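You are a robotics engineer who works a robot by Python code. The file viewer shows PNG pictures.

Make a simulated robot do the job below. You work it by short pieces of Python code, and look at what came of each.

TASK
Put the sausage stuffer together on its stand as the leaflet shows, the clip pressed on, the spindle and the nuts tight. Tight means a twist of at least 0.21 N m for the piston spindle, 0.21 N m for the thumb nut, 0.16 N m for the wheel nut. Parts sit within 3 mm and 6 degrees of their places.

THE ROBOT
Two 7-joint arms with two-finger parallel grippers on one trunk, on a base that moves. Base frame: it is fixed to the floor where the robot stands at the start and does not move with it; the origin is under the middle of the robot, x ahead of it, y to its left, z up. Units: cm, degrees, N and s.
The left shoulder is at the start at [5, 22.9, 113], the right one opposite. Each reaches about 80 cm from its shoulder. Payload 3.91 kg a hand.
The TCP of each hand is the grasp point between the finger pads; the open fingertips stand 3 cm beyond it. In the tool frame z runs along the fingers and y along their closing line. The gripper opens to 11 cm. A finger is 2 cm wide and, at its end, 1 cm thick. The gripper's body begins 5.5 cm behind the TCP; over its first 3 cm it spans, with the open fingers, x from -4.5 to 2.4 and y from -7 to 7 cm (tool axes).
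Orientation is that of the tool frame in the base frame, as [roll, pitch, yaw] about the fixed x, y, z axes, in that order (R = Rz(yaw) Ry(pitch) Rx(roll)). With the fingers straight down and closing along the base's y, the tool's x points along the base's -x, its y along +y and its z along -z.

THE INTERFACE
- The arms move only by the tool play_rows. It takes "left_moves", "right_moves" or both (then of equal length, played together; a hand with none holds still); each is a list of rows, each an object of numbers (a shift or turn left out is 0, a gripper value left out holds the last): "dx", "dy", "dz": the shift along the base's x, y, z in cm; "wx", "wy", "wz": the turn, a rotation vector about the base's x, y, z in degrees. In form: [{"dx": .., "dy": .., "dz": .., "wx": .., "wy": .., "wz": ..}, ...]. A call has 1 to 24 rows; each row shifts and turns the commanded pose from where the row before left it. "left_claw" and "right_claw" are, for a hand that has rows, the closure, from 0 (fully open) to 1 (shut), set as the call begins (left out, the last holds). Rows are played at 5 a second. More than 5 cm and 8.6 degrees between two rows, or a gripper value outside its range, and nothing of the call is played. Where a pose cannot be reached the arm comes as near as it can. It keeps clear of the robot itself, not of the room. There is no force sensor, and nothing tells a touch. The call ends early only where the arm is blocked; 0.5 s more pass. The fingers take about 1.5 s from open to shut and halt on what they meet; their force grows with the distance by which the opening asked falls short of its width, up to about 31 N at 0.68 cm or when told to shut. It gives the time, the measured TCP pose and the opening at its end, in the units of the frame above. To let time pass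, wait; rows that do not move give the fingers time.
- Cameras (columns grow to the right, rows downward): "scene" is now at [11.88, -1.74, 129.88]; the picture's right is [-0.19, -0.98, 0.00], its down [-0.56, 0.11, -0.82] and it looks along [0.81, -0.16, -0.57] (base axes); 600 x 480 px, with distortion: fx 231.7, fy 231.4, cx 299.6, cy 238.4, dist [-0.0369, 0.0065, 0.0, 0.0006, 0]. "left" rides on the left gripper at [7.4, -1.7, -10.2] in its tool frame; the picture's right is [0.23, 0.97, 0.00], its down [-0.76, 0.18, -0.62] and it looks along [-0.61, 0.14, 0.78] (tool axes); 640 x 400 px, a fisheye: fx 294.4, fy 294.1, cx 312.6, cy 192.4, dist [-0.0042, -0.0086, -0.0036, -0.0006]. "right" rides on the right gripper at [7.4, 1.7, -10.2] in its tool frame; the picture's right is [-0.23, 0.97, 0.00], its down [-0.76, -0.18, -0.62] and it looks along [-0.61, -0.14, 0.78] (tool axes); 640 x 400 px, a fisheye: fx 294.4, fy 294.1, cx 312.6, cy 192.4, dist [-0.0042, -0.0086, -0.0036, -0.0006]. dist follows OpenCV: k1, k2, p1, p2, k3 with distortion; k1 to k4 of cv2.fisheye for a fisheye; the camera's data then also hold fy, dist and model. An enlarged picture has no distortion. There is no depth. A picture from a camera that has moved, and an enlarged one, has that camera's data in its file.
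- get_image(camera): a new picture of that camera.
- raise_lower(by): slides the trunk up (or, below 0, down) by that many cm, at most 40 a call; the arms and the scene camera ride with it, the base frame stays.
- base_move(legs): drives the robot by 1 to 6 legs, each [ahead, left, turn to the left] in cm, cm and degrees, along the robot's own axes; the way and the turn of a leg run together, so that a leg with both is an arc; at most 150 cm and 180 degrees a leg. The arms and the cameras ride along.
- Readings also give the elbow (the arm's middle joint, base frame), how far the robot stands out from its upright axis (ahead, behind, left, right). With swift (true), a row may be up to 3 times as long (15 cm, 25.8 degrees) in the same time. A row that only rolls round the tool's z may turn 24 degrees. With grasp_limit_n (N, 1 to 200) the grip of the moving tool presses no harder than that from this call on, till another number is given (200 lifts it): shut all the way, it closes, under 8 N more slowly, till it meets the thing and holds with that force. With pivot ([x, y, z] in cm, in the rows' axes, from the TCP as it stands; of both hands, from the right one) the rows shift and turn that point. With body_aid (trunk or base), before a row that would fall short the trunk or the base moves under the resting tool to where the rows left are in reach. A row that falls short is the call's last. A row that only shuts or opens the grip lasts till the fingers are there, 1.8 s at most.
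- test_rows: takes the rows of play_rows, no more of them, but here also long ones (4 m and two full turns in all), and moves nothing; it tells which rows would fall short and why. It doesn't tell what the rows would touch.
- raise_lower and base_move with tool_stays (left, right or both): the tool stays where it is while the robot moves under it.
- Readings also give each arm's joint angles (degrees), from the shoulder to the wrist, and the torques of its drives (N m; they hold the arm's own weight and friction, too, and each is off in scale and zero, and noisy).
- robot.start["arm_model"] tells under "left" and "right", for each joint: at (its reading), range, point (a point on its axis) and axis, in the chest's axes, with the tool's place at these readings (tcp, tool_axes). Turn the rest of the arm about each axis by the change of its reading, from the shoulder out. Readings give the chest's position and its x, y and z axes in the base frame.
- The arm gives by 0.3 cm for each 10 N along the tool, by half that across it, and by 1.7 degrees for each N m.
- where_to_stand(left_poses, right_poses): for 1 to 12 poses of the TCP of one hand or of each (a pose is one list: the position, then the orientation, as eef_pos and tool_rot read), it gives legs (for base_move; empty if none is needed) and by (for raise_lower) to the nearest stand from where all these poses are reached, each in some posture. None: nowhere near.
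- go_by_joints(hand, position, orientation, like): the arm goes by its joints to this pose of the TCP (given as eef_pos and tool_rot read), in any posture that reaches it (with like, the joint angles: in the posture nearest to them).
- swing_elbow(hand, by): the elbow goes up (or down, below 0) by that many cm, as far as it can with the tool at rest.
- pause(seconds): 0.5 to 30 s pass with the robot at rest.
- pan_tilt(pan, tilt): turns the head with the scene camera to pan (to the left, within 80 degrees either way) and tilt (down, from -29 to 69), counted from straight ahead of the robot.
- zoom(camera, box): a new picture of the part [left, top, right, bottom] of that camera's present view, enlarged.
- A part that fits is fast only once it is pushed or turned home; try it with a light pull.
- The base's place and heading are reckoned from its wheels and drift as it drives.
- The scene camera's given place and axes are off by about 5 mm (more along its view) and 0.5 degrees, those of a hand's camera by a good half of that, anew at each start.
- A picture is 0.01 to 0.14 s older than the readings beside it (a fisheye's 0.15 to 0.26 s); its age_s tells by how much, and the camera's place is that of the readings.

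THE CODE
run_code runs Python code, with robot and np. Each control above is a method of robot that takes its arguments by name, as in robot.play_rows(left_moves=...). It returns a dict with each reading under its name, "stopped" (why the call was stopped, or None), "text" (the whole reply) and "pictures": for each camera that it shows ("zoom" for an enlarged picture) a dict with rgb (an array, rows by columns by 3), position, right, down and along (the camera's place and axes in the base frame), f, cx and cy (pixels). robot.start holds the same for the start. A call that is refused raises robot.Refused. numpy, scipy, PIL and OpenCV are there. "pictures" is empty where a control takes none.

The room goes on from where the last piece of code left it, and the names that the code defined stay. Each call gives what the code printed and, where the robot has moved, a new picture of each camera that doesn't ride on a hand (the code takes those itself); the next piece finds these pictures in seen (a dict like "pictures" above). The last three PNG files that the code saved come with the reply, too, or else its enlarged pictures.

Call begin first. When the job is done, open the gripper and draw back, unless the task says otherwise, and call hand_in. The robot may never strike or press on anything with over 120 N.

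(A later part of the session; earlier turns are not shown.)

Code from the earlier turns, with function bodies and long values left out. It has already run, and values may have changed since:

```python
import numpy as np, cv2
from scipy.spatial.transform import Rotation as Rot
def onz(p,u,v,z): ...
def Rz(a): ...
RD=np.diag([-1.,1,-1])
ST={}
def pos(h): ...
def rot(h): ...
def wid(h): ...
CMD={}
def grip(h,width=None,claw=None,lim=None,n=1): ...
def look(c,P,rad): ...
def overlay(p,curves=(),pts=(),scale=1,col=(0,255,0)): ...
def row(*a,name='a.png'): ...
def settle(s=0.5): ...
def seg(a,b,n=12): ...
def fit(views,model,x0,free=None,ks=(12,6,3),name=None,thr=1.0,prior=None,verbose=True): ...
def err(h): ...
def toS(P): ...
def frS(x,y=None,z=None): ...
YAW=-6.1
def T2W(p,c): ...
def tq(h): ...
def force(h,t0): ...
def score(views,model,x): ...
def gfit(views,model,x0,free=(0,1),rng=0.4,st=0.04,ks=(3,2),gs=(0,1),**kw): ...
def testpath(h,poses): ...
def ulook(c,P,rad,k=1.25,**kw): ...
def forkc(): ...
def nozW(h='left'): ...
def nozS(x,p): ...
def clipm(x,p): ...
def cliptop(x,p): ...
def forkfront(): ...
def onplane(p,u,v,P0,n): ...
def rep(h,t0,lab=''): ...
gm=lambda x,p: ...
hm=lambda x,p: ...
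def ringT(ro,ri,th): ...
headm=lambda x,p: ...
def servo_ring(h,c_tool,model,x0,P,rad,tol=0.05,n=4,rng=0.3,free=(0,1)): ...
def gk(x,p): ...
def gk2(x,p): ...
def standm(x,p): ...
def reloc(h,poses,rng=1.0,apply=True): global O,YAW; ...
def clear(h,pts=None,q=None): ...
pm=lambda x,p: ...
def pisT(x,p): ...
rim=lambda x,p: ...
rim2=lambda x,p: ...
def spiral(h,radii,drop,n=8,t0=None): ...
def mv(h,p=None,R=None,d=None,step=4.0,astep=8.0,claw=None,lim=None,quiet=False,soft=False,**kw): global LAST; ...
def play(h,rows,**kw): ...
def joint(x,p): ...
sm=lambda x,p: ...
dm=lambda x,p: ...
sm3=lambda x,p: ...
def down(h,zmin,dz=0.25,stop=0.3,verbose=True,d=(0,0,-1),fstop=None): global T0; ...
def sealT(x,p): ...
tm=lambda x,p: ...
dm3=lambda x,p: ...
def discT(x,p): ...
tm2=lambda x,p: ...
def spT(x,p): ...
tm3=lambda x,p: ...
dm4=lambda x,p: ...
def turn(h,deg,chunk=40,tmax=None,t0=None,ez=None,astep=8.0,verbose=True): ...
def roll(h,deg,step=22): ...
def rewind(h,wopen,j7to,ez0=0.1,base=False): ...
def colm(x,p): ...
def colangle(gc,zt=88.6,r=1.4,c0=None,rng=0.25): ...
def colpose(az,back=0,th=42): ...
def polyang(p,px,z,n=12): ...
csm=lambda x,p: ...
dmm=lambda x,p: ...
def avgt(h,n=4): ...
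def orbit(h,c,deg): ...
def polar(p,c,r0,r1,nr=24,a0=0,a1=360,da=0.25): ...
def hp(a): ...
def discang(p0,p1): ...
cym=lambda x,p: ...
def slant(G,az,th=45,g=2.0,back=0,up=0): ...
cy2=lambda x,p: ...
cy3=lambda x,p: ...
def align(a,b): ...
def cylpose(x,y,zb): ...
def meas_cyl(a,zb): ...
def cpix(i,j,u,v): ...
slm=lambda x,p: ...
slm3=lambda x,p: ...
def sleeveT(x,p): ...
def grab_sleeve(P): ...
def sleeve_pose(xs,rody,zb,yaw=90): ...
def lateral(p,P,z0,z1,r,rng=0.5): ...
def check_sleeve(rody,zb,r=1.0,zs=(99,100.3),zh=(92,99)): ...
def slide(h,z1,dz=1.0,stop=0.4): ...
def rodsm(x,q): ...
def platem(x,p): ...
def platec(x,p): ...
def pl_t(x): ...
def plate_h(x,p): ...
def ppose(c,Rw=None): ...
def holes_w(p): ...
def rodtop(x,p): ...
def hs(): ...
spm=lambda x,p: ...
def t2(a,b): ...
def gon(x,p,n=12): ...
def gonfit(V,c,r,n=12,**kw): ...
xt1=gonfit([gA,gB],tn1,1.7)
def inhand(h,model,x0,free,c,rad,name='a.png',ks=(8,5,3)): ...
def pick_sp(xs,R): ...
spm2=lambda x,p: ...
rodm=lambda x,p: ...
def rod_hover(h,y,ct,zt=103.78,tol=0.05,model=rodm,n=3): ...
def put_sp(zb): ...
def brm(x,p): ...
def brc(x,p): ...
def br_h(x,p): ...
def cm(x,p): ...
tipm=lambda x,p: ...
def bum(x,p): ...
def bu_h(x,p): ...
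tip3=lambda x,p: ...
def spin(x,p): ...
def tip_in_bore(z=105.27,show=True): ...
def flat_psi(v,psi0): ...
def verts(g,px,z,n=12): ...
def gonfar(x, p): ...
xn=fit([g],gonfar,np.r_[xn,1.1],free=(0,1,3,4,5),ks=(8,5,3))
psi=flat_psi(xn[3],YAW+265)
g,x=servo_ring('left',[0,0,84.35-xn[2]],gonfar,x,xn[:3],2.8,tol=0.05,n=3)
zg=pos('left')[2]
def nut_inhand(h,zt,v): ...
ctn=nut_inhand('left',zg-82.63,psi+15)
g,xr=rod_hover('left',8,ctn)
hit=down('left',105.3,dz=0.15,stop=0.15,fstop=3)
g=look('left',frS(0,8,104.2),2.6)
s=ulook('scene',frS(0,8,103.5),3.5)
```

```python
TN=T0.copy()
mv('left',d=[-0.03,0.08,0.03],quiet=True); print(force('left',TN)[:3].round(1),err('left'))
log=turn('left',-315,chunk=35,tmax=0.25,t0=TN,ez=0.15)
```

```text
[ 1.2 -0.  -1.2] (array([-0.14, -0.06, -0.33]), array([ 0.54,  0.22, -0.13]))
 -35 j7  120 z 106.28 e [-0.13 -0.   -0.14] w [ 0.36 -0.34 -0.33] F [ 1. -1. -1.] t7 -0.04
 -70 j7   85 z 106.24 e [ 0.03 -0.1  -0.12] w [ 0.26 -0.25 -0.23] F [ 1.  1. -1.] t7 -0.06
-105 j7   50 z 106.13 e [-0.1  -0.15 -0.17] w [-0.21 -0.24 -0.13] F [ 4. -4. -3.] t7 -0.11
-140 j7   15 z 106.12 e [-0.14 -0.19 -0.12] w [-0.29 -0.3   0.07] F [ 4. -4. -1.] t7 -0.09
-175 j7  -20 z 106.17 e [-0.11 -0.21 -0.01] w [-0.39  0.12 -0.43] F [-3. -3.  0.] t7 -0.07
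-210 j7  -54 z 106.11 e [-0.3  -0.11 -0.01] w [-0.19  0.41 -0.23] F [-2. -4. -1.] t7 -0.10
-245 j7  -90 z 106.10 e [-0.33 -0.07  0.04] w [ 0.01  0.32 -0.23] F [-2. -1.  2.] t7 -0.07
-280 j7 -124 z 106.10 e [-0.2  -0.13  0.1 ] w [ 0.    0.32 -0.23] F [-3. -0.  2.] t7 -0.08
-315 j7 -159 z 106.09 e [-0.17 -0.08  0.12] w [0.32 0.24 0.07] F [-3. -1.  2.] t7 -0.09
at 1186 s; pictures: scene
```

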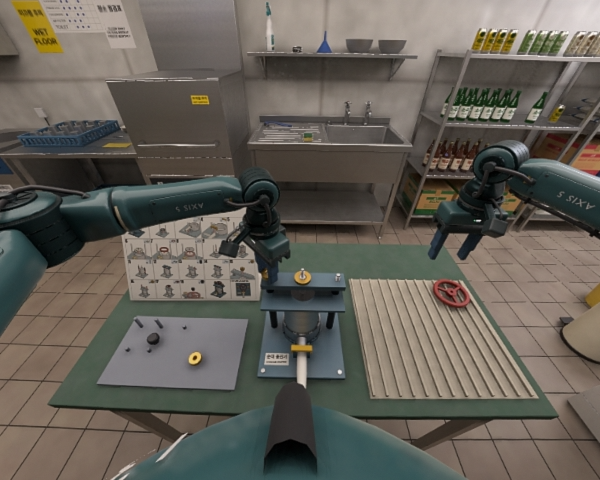

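```python
def stroke(h,wopen,back,deg,chunk,tmax,t0,ez,relax=0.012):
    s=1 if h=='left' else -1
    rewind(h,wopen,ST[h+'_joint angles'][6]+s*back,ez0=0.0 if h=='left' else 0.05)
    play(h,[dict(dx=0)],**{h+'_claw':1,'grasp_limit_n':200}); print('w',wid(h),'z',pos(h)[2])
    n=int(np.ceil(abs(deg)/chunk-1e-9)); log=[]
    for i in range(n):
        dz=float(np.clip(err(h)[0][2]-ez,-0.1,0.1))*0.6
        F=force(h,t0); dxy=np.clip(F[:2]*relax*0.5,-0.03,0.03)
        mv(h,d=[dxy[0],dxy[1],dz],R=Rz(deg/n)@CMD[h][1],quiet=True)
        e,w=err(h); F=force(h,t0); t7=tq(h)[6]; log.append((pos(h)[2],t7,w[2]))
        print('%4d j7 %4d z %.2f'%(deg/n*(i+1),ST[h+'_joint angles'][6],pos(h)[2]),'e',e,'w',w,'F',F[:3].round(0),'t7 %.2f'%t7)
        if abs(t7)>tmax: print('torque reached'); return True
    return False
mv('left',d=[-0.06,-0.05,0],quiet=True)
stroke('left',4.3,300,-300,50,0.2,TN,0.05)
g=look('left',frS(0,8,104.2),2.6); s=ulook('scene',frS(0,8,103.5),3.5)
row(overlay(g),overlay(s))
```

```text
w 3.05 z 106.05
 -50 j7   90 z 106.08 e [-0.24 -0.11  0.04] w [-0.12  0.07 -0.23] F [-2. -0.  2.] t7 -0.08
-100 j7   40 z 105.93 e [-0.09  0.02 -0.1 ] w [-0.22  0.03  0.07] F [-1. -1.  2.] t7 -0.08
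-150 j7   -9 z 105.91 e [-0.04  0.06 -0.06] w [ 0.1   0.01 -0.03] F [0. 2. 2.] t7 -0.09
-200 j7  -59 z 105.94 e [-0.14 -0.03  0.03] w [-0.    0.14 -0.13] F [2. 2. 2.] t7 -0.09
-250 j7 -109 z 105.92 e [-0.13 -0.09  0.02] w [ 0.11  0.09 -0.13] F [ 3. -0.  2.] t7 -0.08
-300 j7 -159 z 105.86 e [ 0.   -0.08 -0.02] w [ 0.12 -0.16 -0.13] F [ 4. -2.  3.] t7 -0.10
at 1202 s; pictures: scene, a.png
```

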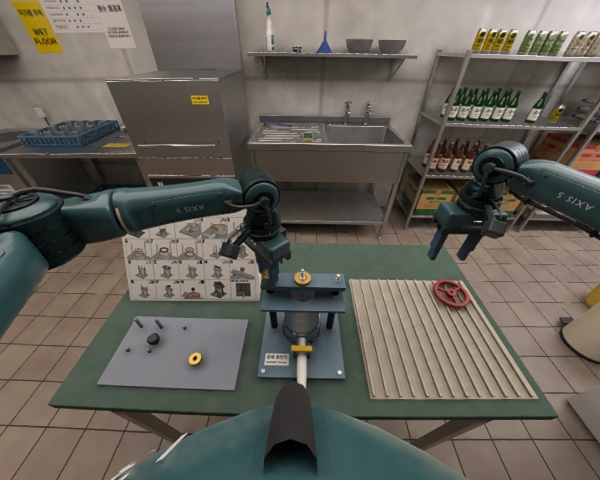

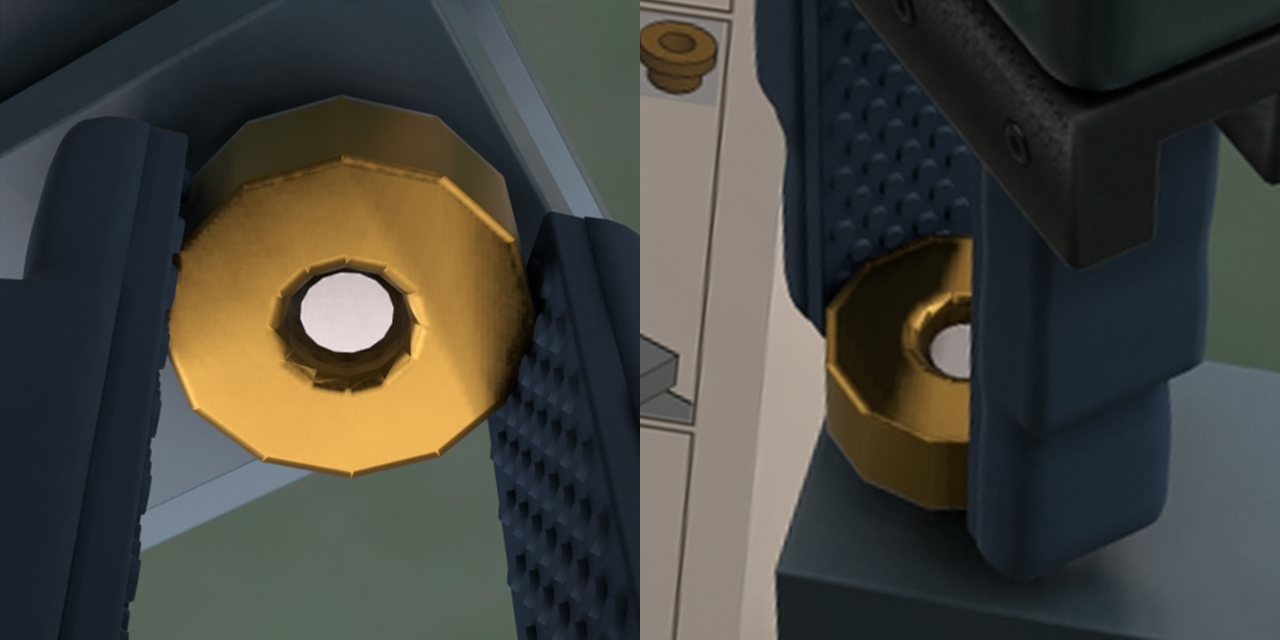

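```python
for k in range(3):
    if CMD['left'][0][2]<105.4: break
    r=stroke('left',4.3,300,-300,30,0.17,TN,0.03)
    if r: break
g=look('left',frS(0,8,103.8),2.6); s=ulook('scene',frS(0,8,103.2),3.5)
row(overlay(g),overlay(s))
```

```text
w 3.0 z 105.74
 -30 j7  110 z 105.72 e [-0.14 -0.06 -0.08] w [ 0.16 -0.38 -0.13] F [ 2. -2. -0.] t7 -0.09
 -60 j7   80 z 105.71 e [-0.16 -0.02 -0.03] w [ 0.05 -0.4  -0.03] F [ 2. -2.  2.] t7 -0.08
 -90 j7   50 z 105.69 e [-0.17  0.08 -0.01] w [-0.07 -0.41 -0.23] F [ 1. -0.  4.] t7 -0.08
-120 j7   20 z 105.68 e [-0.16  0.09  0.  ] w [-0.32 -0.24 -0.03] F [0. 2. 4.] t7 -0.07
-150 j7   -9 z 105.66 e [-0.15  0.09 -0.  ] w [-0.49 -0.16 -0.13] F [ 2. -1.  3.] t7 -0.11
-180 j7  -40 z 105.65 e [-0.14  0.09  0.01] w [-0.46  0.2  -0.23] F [ 1. -1.  4.] t7 -0.08
-210 j7  -70 z 105.70 e [-0.17  0.08  0.07] w [-0.32  0.26 -0.03] F [ 1. -0.  2.] t7 -0.08
-240 j7 -100 z 105.68 e [-0.18  0.07  0.03] w [-0.05  0.4  -0.03] F [ 1. -1. -0.] t7 -0.07
-270 j7 -129 z 105.67 e [-0.18  0.05  0.02] w [0.29 0.42 0.07] F [ 1. -1.  2.] t7 -0.09
-300 j7 -159 z 105.66 e [-0.19  0.05  0.02] w [ 0.18  0.26 -0.13] F [ 1. -1.  2.] t7 -0.08
w 3.02 z 105.58
 -30 j7  110 z 105.57 e [-0.13 -0.01 -0.03] w [ 0.14 -0.02 -0.03] F [ 2. -2.  2.] t7 -0.10
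 -60 j7   80 z 105.53 e [-0.28  0.03 -0.03] w [ 0.2   0.02 -0.23] F [-1. -1.  2.] t7 -0.08
 -90 j7   50 z 105.51 e [-0.26  0.07 -0.02] w [ 0.   -0.   -0.13] F [-1.  2.  2.] t7 -0.07
-120 j7   20 z 105.58 e [-0.19  0.14  0.08] w [ 0.12 -0.16 -0.13] F [-0.  2.  4.] t7 -0.11
-150 j7   -9 z 105.57 e [-0.13  0.15  0.04] w [-0.09 -0.11 -0.03] F [1. 2. 4.] t7 -0.10
-180 j7  -39 z 105.60 e [-0.17  0.16  0.06] w [-0.04 -0.09 -0.03] F [ 5. -0.  2.] t7 -0.07
-210 j7  -69 z 105.59 e [-0.16  0.15  0.03] w [ 0.    0.   -0.23] F [-0.  2.  0.] t7 -0.06
-240 j7  -99 z 105.55 e [-0.05 -0.11 -0.01] w [-0.1  -0.01 -0.03] F [ 2. -0.  2.] t7 -0.09
-270 j7 -129 z 105.54 e [-0.07 -0.15  0.  ] w [-0.09  0.04  0.17] F [3. 0. 2.] t7 -0.07
-300 j7 -159 z 105.51 e [-0.21 -0.1  -0.01] w [-0.    0.    0.17] F [-0. -2.  2.] t7 -0.10
w 3.02 z 105.46
 -30 j7  110 z 105.47 e [-0.2  -0.08  0.01] w [ 0.14 -0.02  0.07] F [ 1. -1.  2.] t7 -0.09
 -60 j7   80 z 105.46 e [-0.22 -0.05  0.01] w [ 0.12 -0.19 -0.13] F [-1. -1.  3.] t7 -0.08
 -90 j7   50 z 105.45 e [-0.21 -0.02  0.01] w [ 0.05 -0.13 -0.13] F [ 0. -1. -0.] t7 -0.10
-120 j7   20 z 105.42 e [-0.29  0.05 -0.01] w [ 0.04 -0.22  0.17] F [-2.  2.  2.] t7 -0.08
-150 j7   -9 z 105.41 e [-0.26  0.05  0.01] w [-0.09 -0.11  0.07] F [-2.  2.  3.] t7 -0.09
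-180 j7  -39 z 105.40 e [-0.22  0.04  0.01] w [-0.13 -0.05  0.07] F [-1.  1.  2.] t7 -0.08
-210 j7  -69 z 105.45 e [-0.12 -0.09  0.07] w [-0.14  0.02 -0.03] F [ 1.  1. -0.] t7 -0.08
-240 j7  -99 z 105.43 e [-0.12 -0.12  0.03] w [-0.12  0.19 -0.03] F [ 0.  0. -1.] t7 -0.10
-270 j7 -129 z 105.42 e [-0.12 -0.14  0.02] w [-0.14  0.17 -0.13] F [ 0. -1. -0.] t7 -0.09
-300 j7 -159 z 105.40 e [-0.2  -0.02  0.01] w [0.02 0.14 0.17] F [ 0. -1. -1.] t7 -0.15
at 1252 s; pictures: scene, a.png
```

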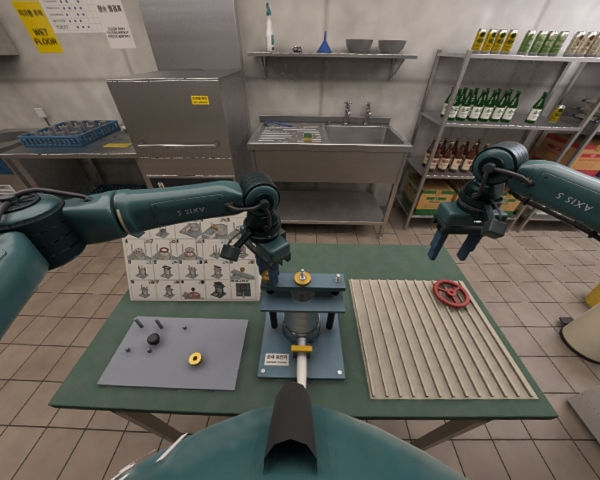

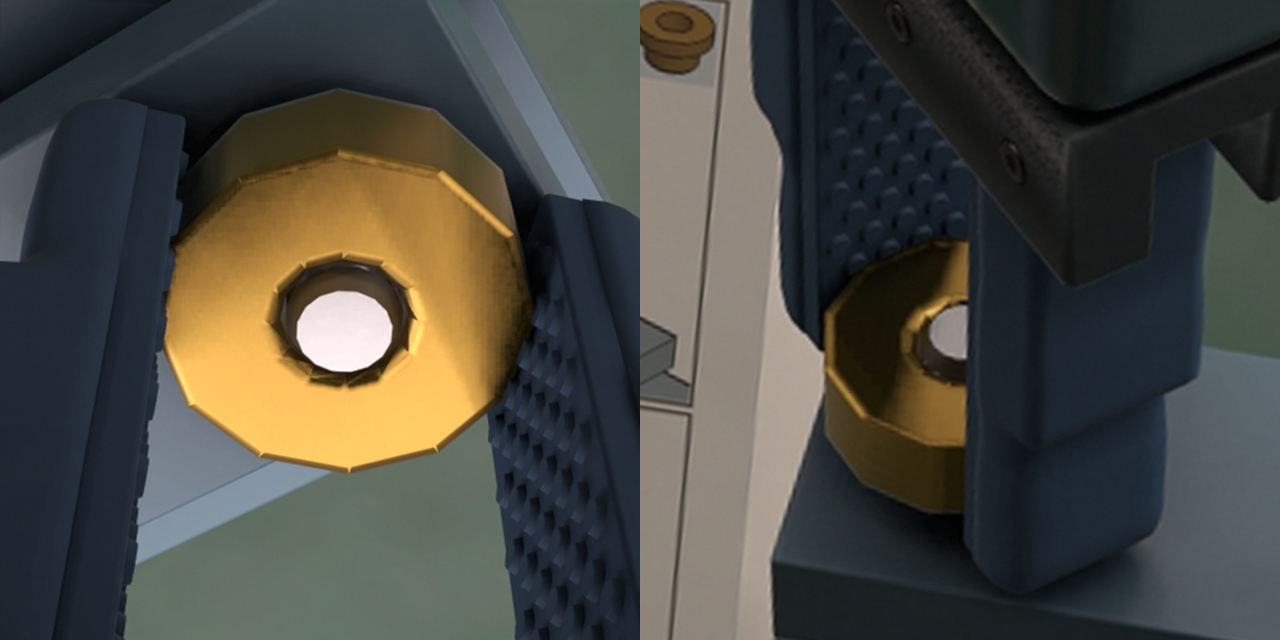

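```python
rewind('left',4.3,ST['left_joint angles'][6]+159,ez0=-0.05,base=True)
play('left',[dict(dx=0)],left_claw=1,grasp_limit_n=200); print(wid('left'),pos('left'),tq('left')[6])
def tighten(h,tmax,t0,step=3,n=20):
    for i in range(n):
        mv(h,R=Rz(-step)@CMD[h][1],quiet=True); t=[tq(h)[6]]
        if abs(t[0])>tmax-0.08:
            for k in range(2): settle(); t.append(tq(h)[6])
        e,w=err(h); print(-step*(i+1),'j7',ST[h+'_joint angles'][6],'w',w,'wid',wid(h),'F',force(h,t0)[:3].round(0),'t7',np.round(t,2))
        if abs(np.mean(t))>tmax: return True
    return False
tighten('left',0.37,TN)
```

```text
free t7 [np.float64(-0.04), np.float64(-0.03), np.float64(-0.06)]
3.04 [ 77.3   -7.89 105.46] -0.03
-3 j7 -12.3 w [-0.21  0.19  0.37] wid 3.03 F [ 1. -1. -0.] t7 [-0.15]
-6 j7 -15.3 w [-0.2   0.2   0.37] wid 3.03 F [ 0. -0. -1.] t7 [-0.11]
-9 j7 -18.4 w [-0.09  0.2   0.27] wid 3.03 F [ 0. -1. -1.] t7 [-0.16]
-12 j7 -21.3 w [-0.28  0.23  0.37] wid 3.03 F [ 1. -1. -1.] t7 [-0.16]
-15 j7 -24.3 w [-0.17  0.23  0.47] wid 3.03 F [-0. -0.  2.] t7 [-0.12]
-18 j7 -27.2 w [-0.18  0.14  0.47] wid 3.03 F [ 1. -1. -0.] t7 [-0.14]
-21 j7 -30.6 w [-0.14  0.24  0.07] wid 3.03 F [ 1. -1.  2.] t7 [-0.17]
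-24 j7 -33.4 w [-0.13  0.25  0.17] wid 3.03 F [-2. -1. -0.] t7 [-0.19]
-27 j7 -36.2 w [-0.12  0.26  0.27] wid 3.03 F [ 0. -1. -0.] t7 [-0.18]
-30 j7 -39.1 w [-0.11  0.26  0.57] wid 3.03 F [-2. -1. -0.] t7 [-0.17]
-33 j7 -42.4 w [-0.18  0.31  0.27] wid 3.03 F [-2. -0. -1.] t7 [-0.19]
-36 j7 -45.3 w [0.01 0.22 0.47] wid 3.03 F [-2. -0. -0.] t7 [-0.14]
-39 j7 -48.1 w [-0.01  0.36  0.57] wid 3.03 F [-2. -1. -0.] t7 [-0.19]
-42 j7 -51.4 w [-0.05  0.28  0.27] wid 3.03 F [-2. -2. -0.] t7 [-0.21]
-45 j7 -54.3 w [-0.11  0.34  0.47] wid 3.03 F [-2. -2. -0.] t7 [-0.16]
-48 j7 -57.4 w [-0.09  0.35  0.47] wid 3.03 F [-2. -3. -1.] t7 [-0.21]
-51 j7 -60.2 w [-0.08  0.35  0.47] wid 3.03 F [-2. -3. -0.] t7 [-0.2]
-54 j7 -63.4 w [-0.06  0.36  0.37] wid 3.03 F [-3.  1.  0.] t7 [-0.22]
-57 j7 -66.2 w [-0.12  0.29  0.47] wid 3.03 F [-3. -2. -1.] t7 [-0.21]
-60 j7 -69.5 w [-0.1   0.3   0.27] wid 3.03 F [-2. -3. -0.] t7 [-0.27]
at 1268 s; pictures: scene
```

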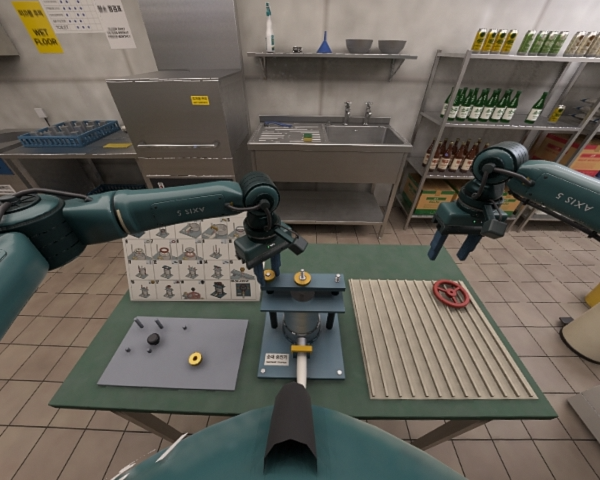

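```python
r=tighten('left',0.37,TN,step=4,n=20); print(r)
g=look('left',frS(0,8,103.8),2.6); row(overlay(g))
```

```text
-4 j7 -73.4 w [0.01 0.36 0.47] wid 3.03 F [-3. -2. -1.] t7 [-0.25]
-8 j7 -77.2 w [-0.15  0.49  0.57] wid 3.03 F [-2. -3. -1.] t7 [-0.27]
-12 j7 -81.4 w [-0.17  0.36  0.57] wid 3.03 F [-2. -3. -0.] t7 [-0.29]
-16 j7 -85.0 w [-0.09  0.5   0.77] wid 3.03 F [-2. -1. -0.] t7 [-0.24]
-20 j7 -89.4 w [0.01 0.32 0.37] wid 3.03 F [-2. -1. -0.] t7 [-0.19]
-24 j7 -93.3 w [0.01 0.41 0.57] wid 3.03 F [-3. -0. -0.] t7 [-0.3  -0.25 -0.19]
-28 j7 -97.6 w [0.02 0.51 0.27] wid 3.03 F [-3. -1. -2.] t7 [-0.3  -0.24 -0.21]
-32 j7 -101.5 w [0.16 0.51 0.27] wid 3.03 F [-3. -0. -2.] t7 [-0.32 -0.25 -0.17]
-36 j7 -105.6 w [0.1  0.3  0.07] wid 3.03 F [-3. -0. -1.] t7 [-0.32 -0.26 -0.2 ]
-40 j7 -109.5 w [0.22 0.39 0.07] wid 3.03 F [-4.  0. -1.] t7 [-0.34 -0.27 -0.2 ]
-44 j7 -113.4 w [0.15 0.38 0.27] wid 3.03 F [-3. -0. -1.] t7 [-0.35 -0.25 -0.21]
-48 j7 -117.3 w [0.39 0.43 0.37] wid 3.03 F [-3. -0. -1.] t7 [-0.36 -0.28 -0.21]
-52 j7 -121.2 w [0.35 0.53 0.57] wid 3.03 F [-3. -0. -1.] t7 [-0.36 -0.28 -0.23]
-56 j7 -125.3 w [0.35 0.41 0.37] wid 3.03 F [-3. -0. -0.] t7 [-0.39 -0.28 -0.21]
-60 j7 -129.1 w [0.64 0.49 0.57] wid 3.03 F [-3.  2. -1.] t7 [-0.4  -0.3  -0.25]
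-64 j7 -133.1 w [0.36 0.26 0.37] wid 3.04 F [ 1.  1. -3.] t7 [-0.41 -0.31 -0.27]
-68 j7 -137.1 w [0.24 0.2  0.27] wid 3.04 F [-0.  2. -3.] t7 [-0.43 -0.33 -0.26]
-72 j7 -141.1 w [0.45 0.29 0.27] wid 3.04 F [-1.  2. -3.] t7 [-0.46 -0.33 -0.26]
-76 j7 -145.1 w [0.41 0.18 0.47] wid 3.04 F [-0.  3. -1.] t7 [-0.44 -0.32 -0.2 ]
-80 j7 -148.8 w [0.49 0.23 0.67] wid 3.04 F [-3.  3. -1.] t7 [-0.43 -0.3  -0.26]
False
at 1294 s; pictures: scene, a.png
```

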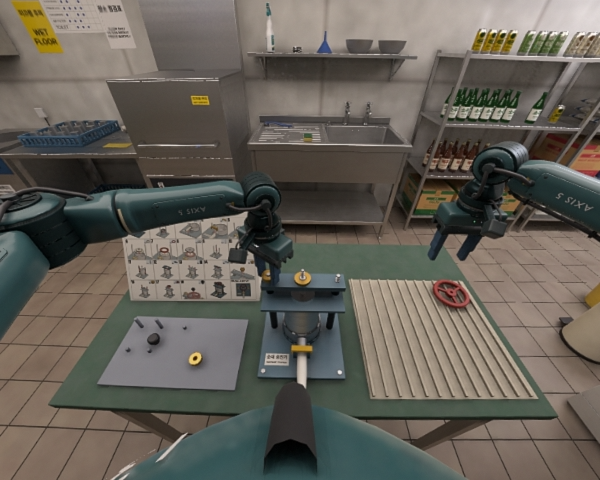

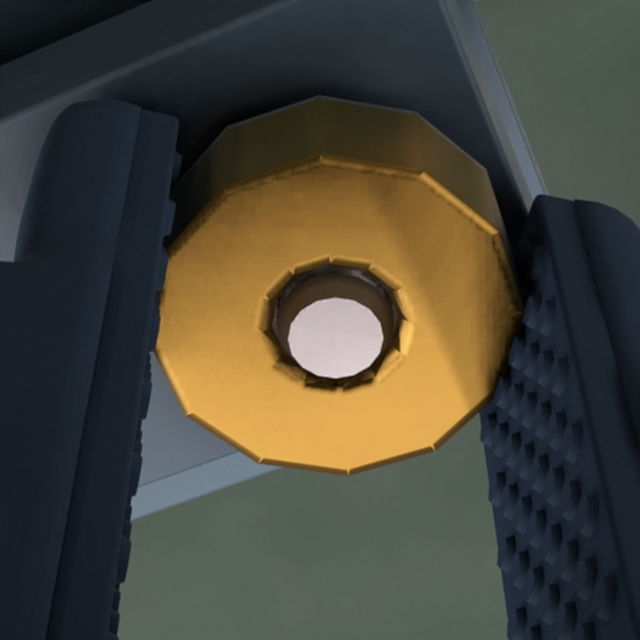

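```python
psiL=np.degrees(Rot.from_matrix(rot('left')@RD.T).as_rotvec()[2]); print('psi at left nut',psiL)
rewind('left',4.6,0,ez0=-0.1)
mv('left',d=[0,0,7],step=2,quiet=True)
mv('left',frS(-9,26,111),Rz(YAW+180)@RD,quiet=True)
mv('left',np.r_[xt1[:2],92],Rz(YAW+255)@RD); settle()
g=look('left',xt1[:3],2.5)
s_=max((score([g],gonfar,np.r_[xt1[:2]+[dx,dy],82.63,a,1.58,0.95]),a,dx,dy) for a in np.arange(0,30,2) for dx in np.arange(-0.2,0.21,0.04) for dy in np.arange(-0.2,0.21,0.04)); print(s_)
xn=fit([g],gonfar,np.r_[xt1[:2]+s_[2:],82.63,s_[1],1.58,0.95],free=(0,1,3),ks=(6,4,3),name='a.png')
```

```text
psi at left nut -42.70055238799882
left pos [68.81 12.22 91.99] rpy [-179.9    0.    68.8] w 4.64 err [-0.11 -0.29 -0.01] q [  71.   62.  -99.  117. -111.   72.  133.]
(np.float64(277.6117610484408), np.int64(6), np.float64(0.08000000000000002), np.float64(0.08000000000000002))
fit [69.002 12.589 82.63   4.943  1.58   0.95 ] inliers 44/77 med 0.15
at 1303 s; pictures: scene, a.png
```

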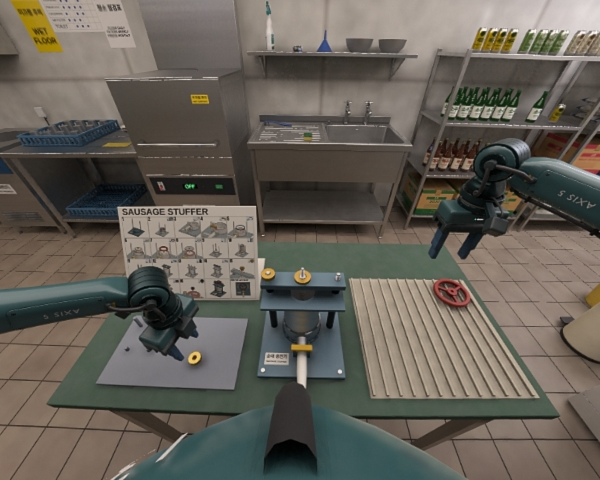

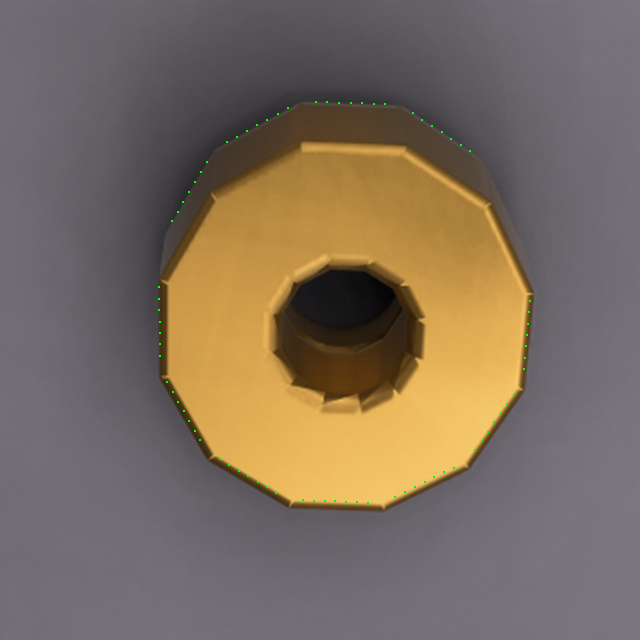

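```python
psi=flat_psi(xn[3],YAW+265); print(psi-YAW)
mv('left',np.r_[xn[:2],86.8],Rz(psi)@RD,quiet=True,step=2)
g,x=servo_ring('left',[0,0,86.7-xn[2]],gonfar,xn,xn[:3],2.8,tol=0.06,n=3)
mv('left',d=[0,0,84.5-CMD['left'][0][2]],step=1.0,quiet=True)
g,x=servo_ring('left',[0,0,84.35-xn[2]],gonfar,x,xn[:3],2.8,tol=0.05,n=3)
grip('left',claw=1,lim=200); zg=pos('left')[2]; print(zg)
mv('left',d=[0,0,6],step=2,quiet=True); settle()
ctn=nut_inhand('left',zg-82.63,psi+15)
mv('left',d=[0,0,113.5-CMD['left'][0][2]],quiet=True)
testpath('left',[(frS(0,-8,113.5),CMD['left'][1]),(frS(0,-8,105.3),CMD['left'][1])])
mv('left',frS(0,-8,113.5)); 
g,xr=rod_hover('left',-8,ctn)
row(overlay(g,rodm(xr,g)))
```

```text
266.052753531838
target [-10.35  27.47  82.63] off [0.06 0.02] z 86.8 w [ 0.21  0.06 -0.04]
target [-10.4   27.5   82.63] off [0.09 0.18] z 84.42 w [ 0.21  0.06 -0.04]
target [-10.45  27.51  82.63] off [-0.06  0.06] z 84.31 w [ 0.21  0.06 -0.04]
target [-10.45  27.62  82.63] off [0.04 0.07] z 84.3 w [ 0.21  0.06 -0.04]
left width 3.02
84.31
fit [ 68.821  12.792  88.75  274.503   1.58    0.95 ] inliers 31/70 med 0.38
in hand [ 0.05 -0.02  1.69] ang -0.44050321957718097
4 every row is in reach
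left pos [ 75.33 -23.8  113.47] rpy [-179.9   -0.2   79.9] w 3.02 err [-0.26 -0.05 -0.03] q [ 94.  -5. -84.  68. -89.  97. 158.]
target [ -0.03  -8.   103.78] off [0.22 0.01] z 113.46 w [ 0.21  0.06 -0.04]
target [  0.05  -8.06 103.78] off [-0.02  0.02] z 113.37 w [ 0.21  0.06 -0.04]
at 1316 s; pictures: scene, b.png, a.png
```

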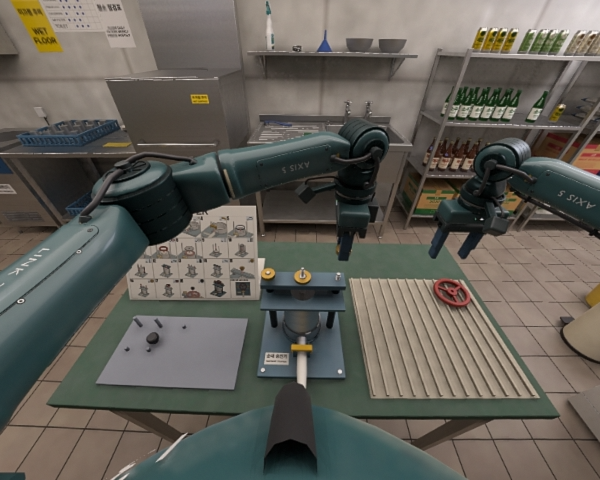

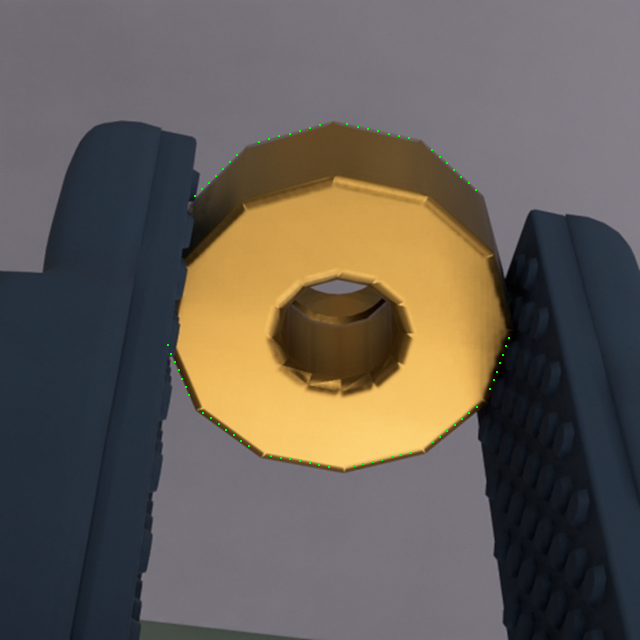

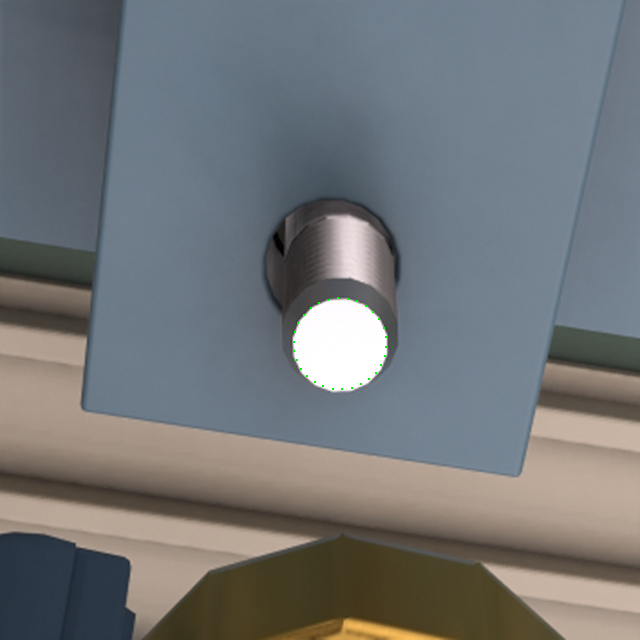

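```python
mv('left',d=[0,0,107.9-CMD['left'][0][2]],step=2,quiet=True); print(toS(pos('left')), toS(CMD['left'][0]))
TN=avgt('left',3)
def feel_down(h,zmin,t0,dz=0.12,fz=5,relax=0.012):
    while CMD[h][0][2]>zmin:
        F=force(h,t0); dxy=np.clip(F[:2]*relax*0.6,-0.04,0.04)
        mv(h,d=[dxy[0],dxy[1],-dz],quiet=True); F=force(h,t0); e,w=err(h)
        print('z %.2f'%pos(h)[2],'e',e,'w',w,'F',F[:3].round(1))
        if F[2]>fz and e[2]>0.12: return True
    return False
print(feel_down('left',105.6,TN), pos('left')[2]-3.4)
```

```text
[  0.01  -8.   107.95] [  0.17  -7.97 107.9 ]
z 107.72 e [-0.15 -0.01 -0.06] w [ 0.21  0.06 -0.04] F [-0.1  0.5  1. ]
z 107.69 e [0.07 0.01 0.03] w [ 0.21  0.06 -0.04] F [-0.4  1.   0.8]
z 107.54 e [-0.08 -0.03  0.  ] w [ 0.21  0.06 -0.04] F [-0.   0.8  0.9]
z 107.41 e [-0.16 -0.02 -0.01] w [ 0.31  0.05 -0.04] F [-0.1  0.9  1. ]
z 107.24 e [-0.15  0.06 -0.06] w [ 0.21  0.06 -0.04] F [ 0.1 -0.3  0.8]
z 107.11 e [-0.15  0.04 -0.07] w [ 0.35  0.24 -0.24] F [-1.5  3.5  1.7]
z 106.88 e [-0.11  0.05 -0.18] w [ 0.12  0.08 -0.04] F [-1.2  1.   0.8]
z 106.82 e [-0.12 -0.04 -0.12] w [ 0.12  0.08 -0.04] F [ 0.4 -0.4  1. ]
z 106.74 e [-0.2   0.01 -0.08] w [ 0.12  0.08 -0.04] F [-0.4  0.3  0.6]
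z 106.58 e [-0.03 -0.08 -0.12] w [ 0.12  0.08 -0.04] F [-0.2  0.4  1.5]
z 106.41 e [-0.22  0.06 -0.17] w [ 0.13  0.18 -0.04] F [-0.9  2.7  1.4]
z 106.31 e [-0.12  0.02 -0.15] w [ 0.02  0.1  -0.04] F [-0.7  0.9  1.1]
z 106.18 e [-0.25 -0.05 -0.16] w [ 0.13  0.18 -0.04] F [0.7 0.1 0.9]
z 106.13 e [-0.15 -0.04 -0.09] w [ 0.13  0.18 -0.14] F [-2.6  2.   1.2]
z 106.13 e [-0.14 -0.06  0.03] w [ 0.02  0.1  -0.04] F [ 0.7 -0.1  3.4]
z 106.13 e [-0.15 -0.06  0.15] w [ 0.04  0.2  -0.14] F [-2.   1.8  5.4]
True 102.72999999999999
at 1327 s; pictures: scene
```

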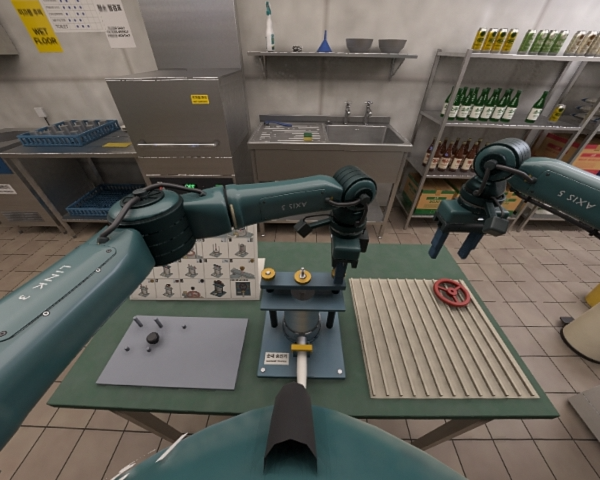

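```python
log=turn('left',-315,chunk=45,tmax=0.2,t0=TN,ez=0.08)
for k in range(3):
    r=stroke('left',4.3,300,-300,50,0.17,TN,0.05)
    if r: break
g=look('left',frS(0,-8,103.8),2.6); s=ulook('scene',frS(0,-8,103.2),3.5)
row(overlay(g),overlay(s))
```

```text
-45 j7  112 z 106.02 e [ 0.03  0.05 -0.  ] w [ 0.08  0.06 -0.14] F [-2.  1.  4.] t7 -0.09
 -90 j7   67 z 106.09 e [ 0.   -0.21  0.12] w [-0.03 -0.2   0.26] F [-0.  1.  5.] t7 -0.07
-135 j7   22 z 106.17 e [-0.25 -0.22  0.17] w [-0.33 -0.23 -0.04] F [ 0. -4.  5.] t7 -0.07
-180 j7  -22 z 106.05 e [-0.18 -0.24 -0.  ] w [-0.49  0.09  0.06] F [-3. -2.  3.] t7 -0.09
-225 j7  -67 z 106.19 e [-0.39 -0.16  0.19] w [-0.34  0.49  0.06] F [-4. -2.  3.] t7 -0.08
-270 j7 -112 z 106.08 e [-0.27 -0.08  0.02] w [-0.11  0.53  0.16] F [-4. -0.  2.] t7 -0.09
-315 j7 -157 z 106.04 e [-0.26 -0.14  0.01] w [0.21 0.39 0.16] F [-5.  2.  3.] t7 -0.08
w 3.04 z 105.99
 -50 j7   92 z 105.75 e [ 0.   -0.09 -0.23] w [-0.14 -0.24 -0.04] F [ 1. -0.  4.] t7 -0.09
-100 j7   42 z 105.83 e [-0.14 -0.19 -0.09] w [-0.06 -0.08 -0.14] F [-1. -1.  3.] t7 -0.08
-150 j7   -7 z 105.77 e [-0.14 -0.32 -0.09] w [-0.51  0.06  0.06] F [-3. -3.  3.] t7 -0.07
-200 j7  -57 z 105.67 e [-0.2  -0.22 -0.13] w [-0.56  0.57 -0.04] F [-3. -2.  5.] t7 -0.09
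-250 j7 -107 z 105.90 e [-0.25 -0.    0.16] w [-0.06  0.41  0.06] F [-4. -0.  7.] t7 -0.09
-300 j7 -157 z 105.81 e [-0.15  0.08  0.01] w [ 0.35  0.37 -0.04] F [-4.  2.  4.] t7 -0.01
w 3.04 z 105.57
 -50 j7   92 z 105.60 e [-0.08 -0.07 -0.15] w [-0.12 -0.34  0.26] F [-0.  0.  3.] t7 -0.10
-100 j7   42 z 105.64 e [-0.04 -0.22 -0.05] w [-0.31 -0.27 -0.14] F [-0. -2.  3.] t7 -0.10
-150 j7   -7 z 105.61 e [-0.15 -0.25 -0.02] w [-0.51  0.06 -0.14] F [-1. -6.  3.] t7 -0.10
-200 j7  -57 z 105.53 e [-0.29 -0.07 -0.06] w [-0.42  0.57  0.16] F [-1. -4.  5.] t7 -0.06
-250 j7 -108 z 105.59 e [-0.2   0.04  0.06] w [-0.05  0.51 -0.04] F [-7.  1.  5.] t7 -0.06
-300 j7 -157 z 105.43 e [-0.16  0.01 -0.11] w [0.33 0.23 0.16] F [-5.  3.  5.] t7 -0.09
w 3.04 z 105.22
 -50 j7   92 z 105.09 e [ 0.1   0.01 -0.28] w [-0.07 -0.12  0.16] F [-1.  1.  1.] t7 -0.10
-100 j7   42 z 105.11 e [ 0.04 -0.26 -0.2 ] w [-0.14 -0.02  0.06] F [-0. -1.  3.] t7 -0.08
-150 j7   -7 z 105.13 e [ 0.04 -0.19 -0.12] w [-0.31  0.07 -0.04] F [-2. -3.  3.] t7 -0.10
-200 j7  -57 z 105.07 e [-0.25 -0.06 -0.12] w [-0.14  0.28 -0.04] F [-3. -3.  5.] t7 -0.07
-250 j7 -107 z 105.11 e [-0.09  0.05 -0.02] w [0.14 0.49 0.26] F [-3. -1.  5.] t7 -0.09
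-300 j7 -157 z 105.12 e [-0.09  0.07  0.03] w [0.47 0.2  0.26] F [-4.  2.  7.] t7 -0.07
at 1383 s; pictures: scene, a.png
```

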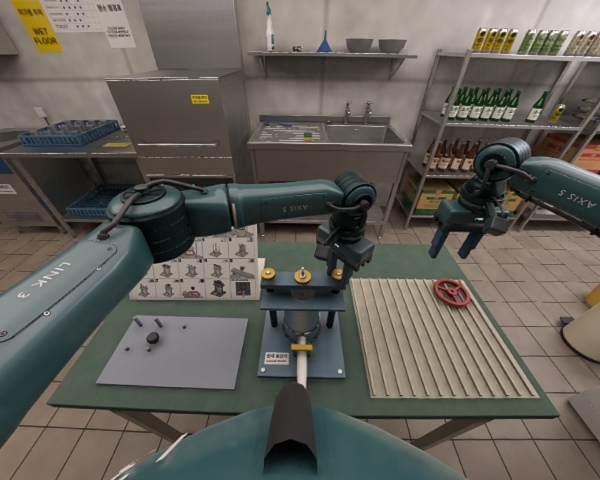

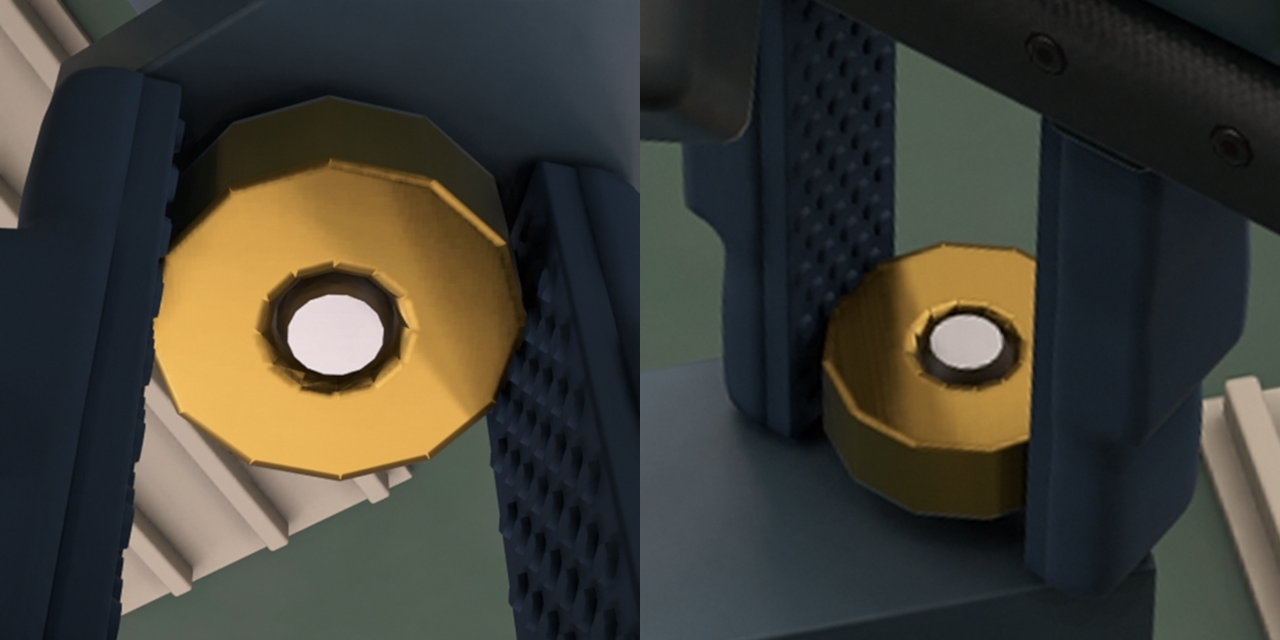

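```python
play('left',[dict(dx=0)],left_claw=1-4.3/11); print(wid('left'))
mv('left',d=[0,0,105.6-CMD['left'][0][2]],quiet=True)
roll('left',300); print(pos('left'),ST['left_joint angles'][6])
play('left',[dict(dx=0)],left_claw=1,grasp_limit_n=200); print(wid('left'))
log=turn('left',-300,chunk=25,tmax=0.15,t0=TN,ez=-0.03)
```

```text
4.31
[ 75.6  -23.79 105.3 ] 143.3
3.04
 -25 j7  118 z 105.29 e [ 0.01 -0.06 -0.25] w [ 0.13 -0.15  0.36] F [-3.  1.  1.] t7 -0.08
 -50 j7   92 z 105.28 e [ 0.02 -0.08 -0.2 ] w [ 0.03 -0.1   0.26] F [-3. -0.  5.] t7 -0.09
 -75 j7   68 z 105.21 e [-0.07 -0.04 -0.21] w [ 0.06 -0.21  0.36] F [-1. -2.  5.] t7 -0.08
-100 j7   43 z 105.20 e [-0.08 -0.06 -0.16] w [-0.09 -0.3   0.66] F [-3. -1.  6.] t7 -0.09
-125 j7   18 z 105.19 e [-0.1  -0.08 -0.11] w [-0.26 -0.15  0.66] F [-3. -1.  8.] t7 -0.11
-150 j7   -6 z 105.18 e [-0.12 -0.08 -0.07] w [-0.48 -0.24  0.36] F [-3. -3.  8.] t7 -0.14
-175 j7  -31 z 105.16 e [-0.06 -0.04 -0.07] w [-0.56  0.21  0.56] F [-3. -0.  8.] t7 -0.14
-200 j7  -57 z 105.14 e [-0.08 -0.03 -0.06] w [-0.35  0.21  0.56] F [-3. -1. 10.] t7 -0.16
torque reached
at 1398 s; pictures: scene
```

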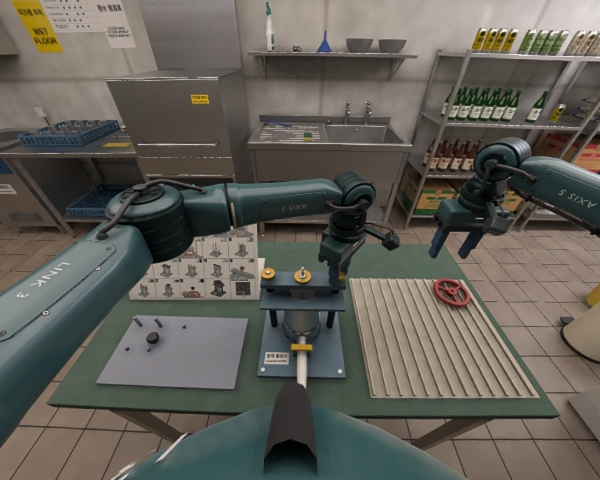

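```python
mv('left',d=[0,0,0.25],quiet=True)
play('left',[dict(dx=0)],left_claw=1-4.3/11)
mv('left',d=[0,0,105.65-CMD['left'][0][2]],quiet=True)
roll('left',159); T=[]
for i in range(3): roll('left',-3); T.append(tq('left')[6])
print('free',T,pos('left'),ST['left_joint angles'][6]); TN=avgt('left',2)
play('left',[dict(dx=0)],left_claw=1,grasp_limit_n=200); print(wid('left'))
def tighten(h,tmax,t0,step=3,n=20):
    c=0
    for i in range(n):
        mv(h,R=Rz(-step)@CMD[h][1],quiet=True); t=tq(h)[6]
        e,w=err(h); print(-step*(i+1),'j7',ST[h+'_joint angles'][6],'z',pos(h)[2],'w',w,'wid',wid(h),'F',force(h,t0)[:3].round(0),'t7',t)
        c=c+1 if abs(t)>tmax else 0
        if c>=2: return True
    return False
print(tighten('left',0.39,TN,step=6,n=32))
g=look('left',frS(0,-8,103.8),2.6); row(overlay(g))
```

```text
free [np.float64(-0.05), np.float64(-0.06), np.float64(0.0)] [ 75.79 -23.6  105.11] 93.2
3.03
-6 j7 87.3 z 105.1 w [-0.08 -0.11  0.76] wid 3.03 F [ 2. -2. -0.] t7 -0.18
-12 j7 81.1 z 105.1 w [-0.   -0.    0.66] wid 3.03 F [-0.  0. -0.] t7 -0.15
-18 j7 75.0 z 105.1 w [-0.21 -0.19  0.46] wid 3.03 F [ 3. -3. -0.] t7 -0.2
-24 j7 69.3 z 105.1 w [-0.13 -0.18  0.76] wid 3.03 F [ 3. -4. -0.] t7 -0.21
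-30 j7 63.2 z 105.18 w [-0.24 -0.14  0.66] wid 3.03 F [ 4. -2.  0.] t7 -0.19
-36 j7 57.1 z 105.18 w [-0.22 -0.02  0.56] wid 3.03 F [ 2. -2. -0.] t7 -0.21
-42 j7 51.4 z 105.18 w [-0.22  0.    0.96] wid 3.03 F [ 2. -3. -0.] t7 -0.26
-48 j7 45.5 z 105.18 w [-0.39 -0.23  0.76] wid 3.03 F [ 3. -6.  0.] t7 -0.25
-54 j7 39.5 z 105.15 w [-0.47 -0.26  0.86] wid 3.03 F [ 2. -4. -0.] t7 -0.25
-60 j7 33.6 z 105.14 w [-0.57 -0.14  0.86] wid 3.03 F [ 2. -2. -0.] t7 -0.27
-66 j7 27.3 z 105.14 w [-0.45 -0.24  0.66] wid 3.03 F [ 0. -4. -0.] t7 -0.27
-72 j7 21.3 z 105.14 w [-0.47 -0.19  0.66] wid 3.03 F [-0. -3. -0.] t7 -0.3
-78 j7 15.5 z 105.16 w [-0.54 -0.05  0.96] wid 3.03 F [-0. -4. -0.] t7 -0.32
-84 j7 9.6 z 105.16 w [-0.47 -0.18  0.86] wid 3.03 F [ 1. -5. -0.] t7 -0.34
-90 j7 3.7 z 105.15 w [-0.44  0.09  1.06] wid 3.03 F [ 0. -4. -0.] t7 -0.34
-96 j7 -2.6 z 105.15 w [-0.51  0.02  0.76] wid 3.03 F [-2. -3.  0.] t7 -0.31
-102 j7 -8.2 z 105.05 w [-0.5   0.07  1.06] wid 3.04 F [-1. -5. -0.] t7 -0.38
-108 j7 -14.4 z 105.05 w [-0.59  0.23  0.96] wid 3.04 F [-2. -5. -0.] t7 -0.4
-114 j7 -20.4 z 105.05 w [-0.28  0.14  1.06] wid 3.04 F [-3. -3. -0.] t7 -0.42
True
at 1416 s; pictures: scene, a.png
```

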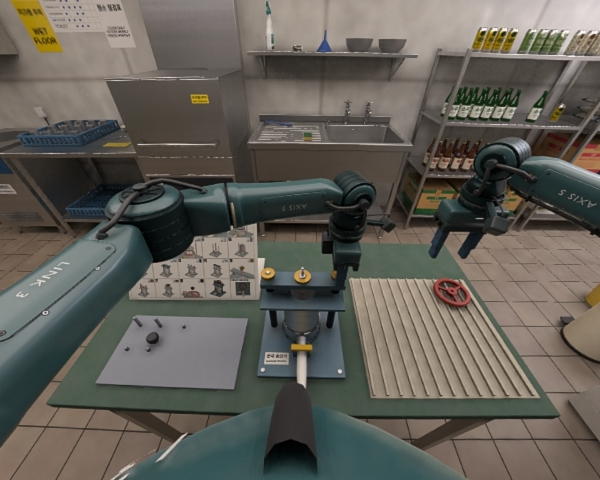

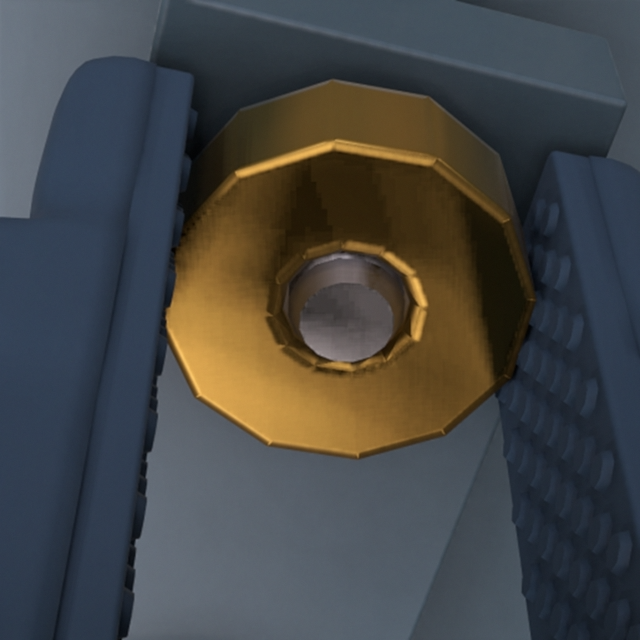

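```python
play('left',[dict(dx=0)],left_claw=1-4.3/11); print(wid('left'),pos('left'),CMD['left'][0])
mv('left',d=[0,0,0.45],quiet=True); settle(); print(pos('left'),tq('left')[6]); TN=avgt('left',2)
play('left',[dict(dx=0)],left_claw=1,grasp_limit_n=200); print(wid('left'),pos('left'))
print(tighten('left',0.39,TN,step=2,n=5))
s=ulook('scene',frS(0,-8,103),3.5); row(overlay(s))
```

```text
4.32 [ 75.66 -23.58 105.24] [ 75.54 -23.77 105.65]
[ 75.57 -23.57 105.71] -0.03
3.05 [ 75.56 -23.66 105.75]
-2 j7 -22.0 z 105.75 w [-0.36  0.27  1.46] wid 3.05 F [-4.  1. -1.] t7 -0.43
-4 j7 -24.2 z 105.75 w [-0.33  0.38  1.36] wid 3.05 F [-4.  1. -0.] t7 -0.43
True
at 1420 s; pictures: scene, a.png
```

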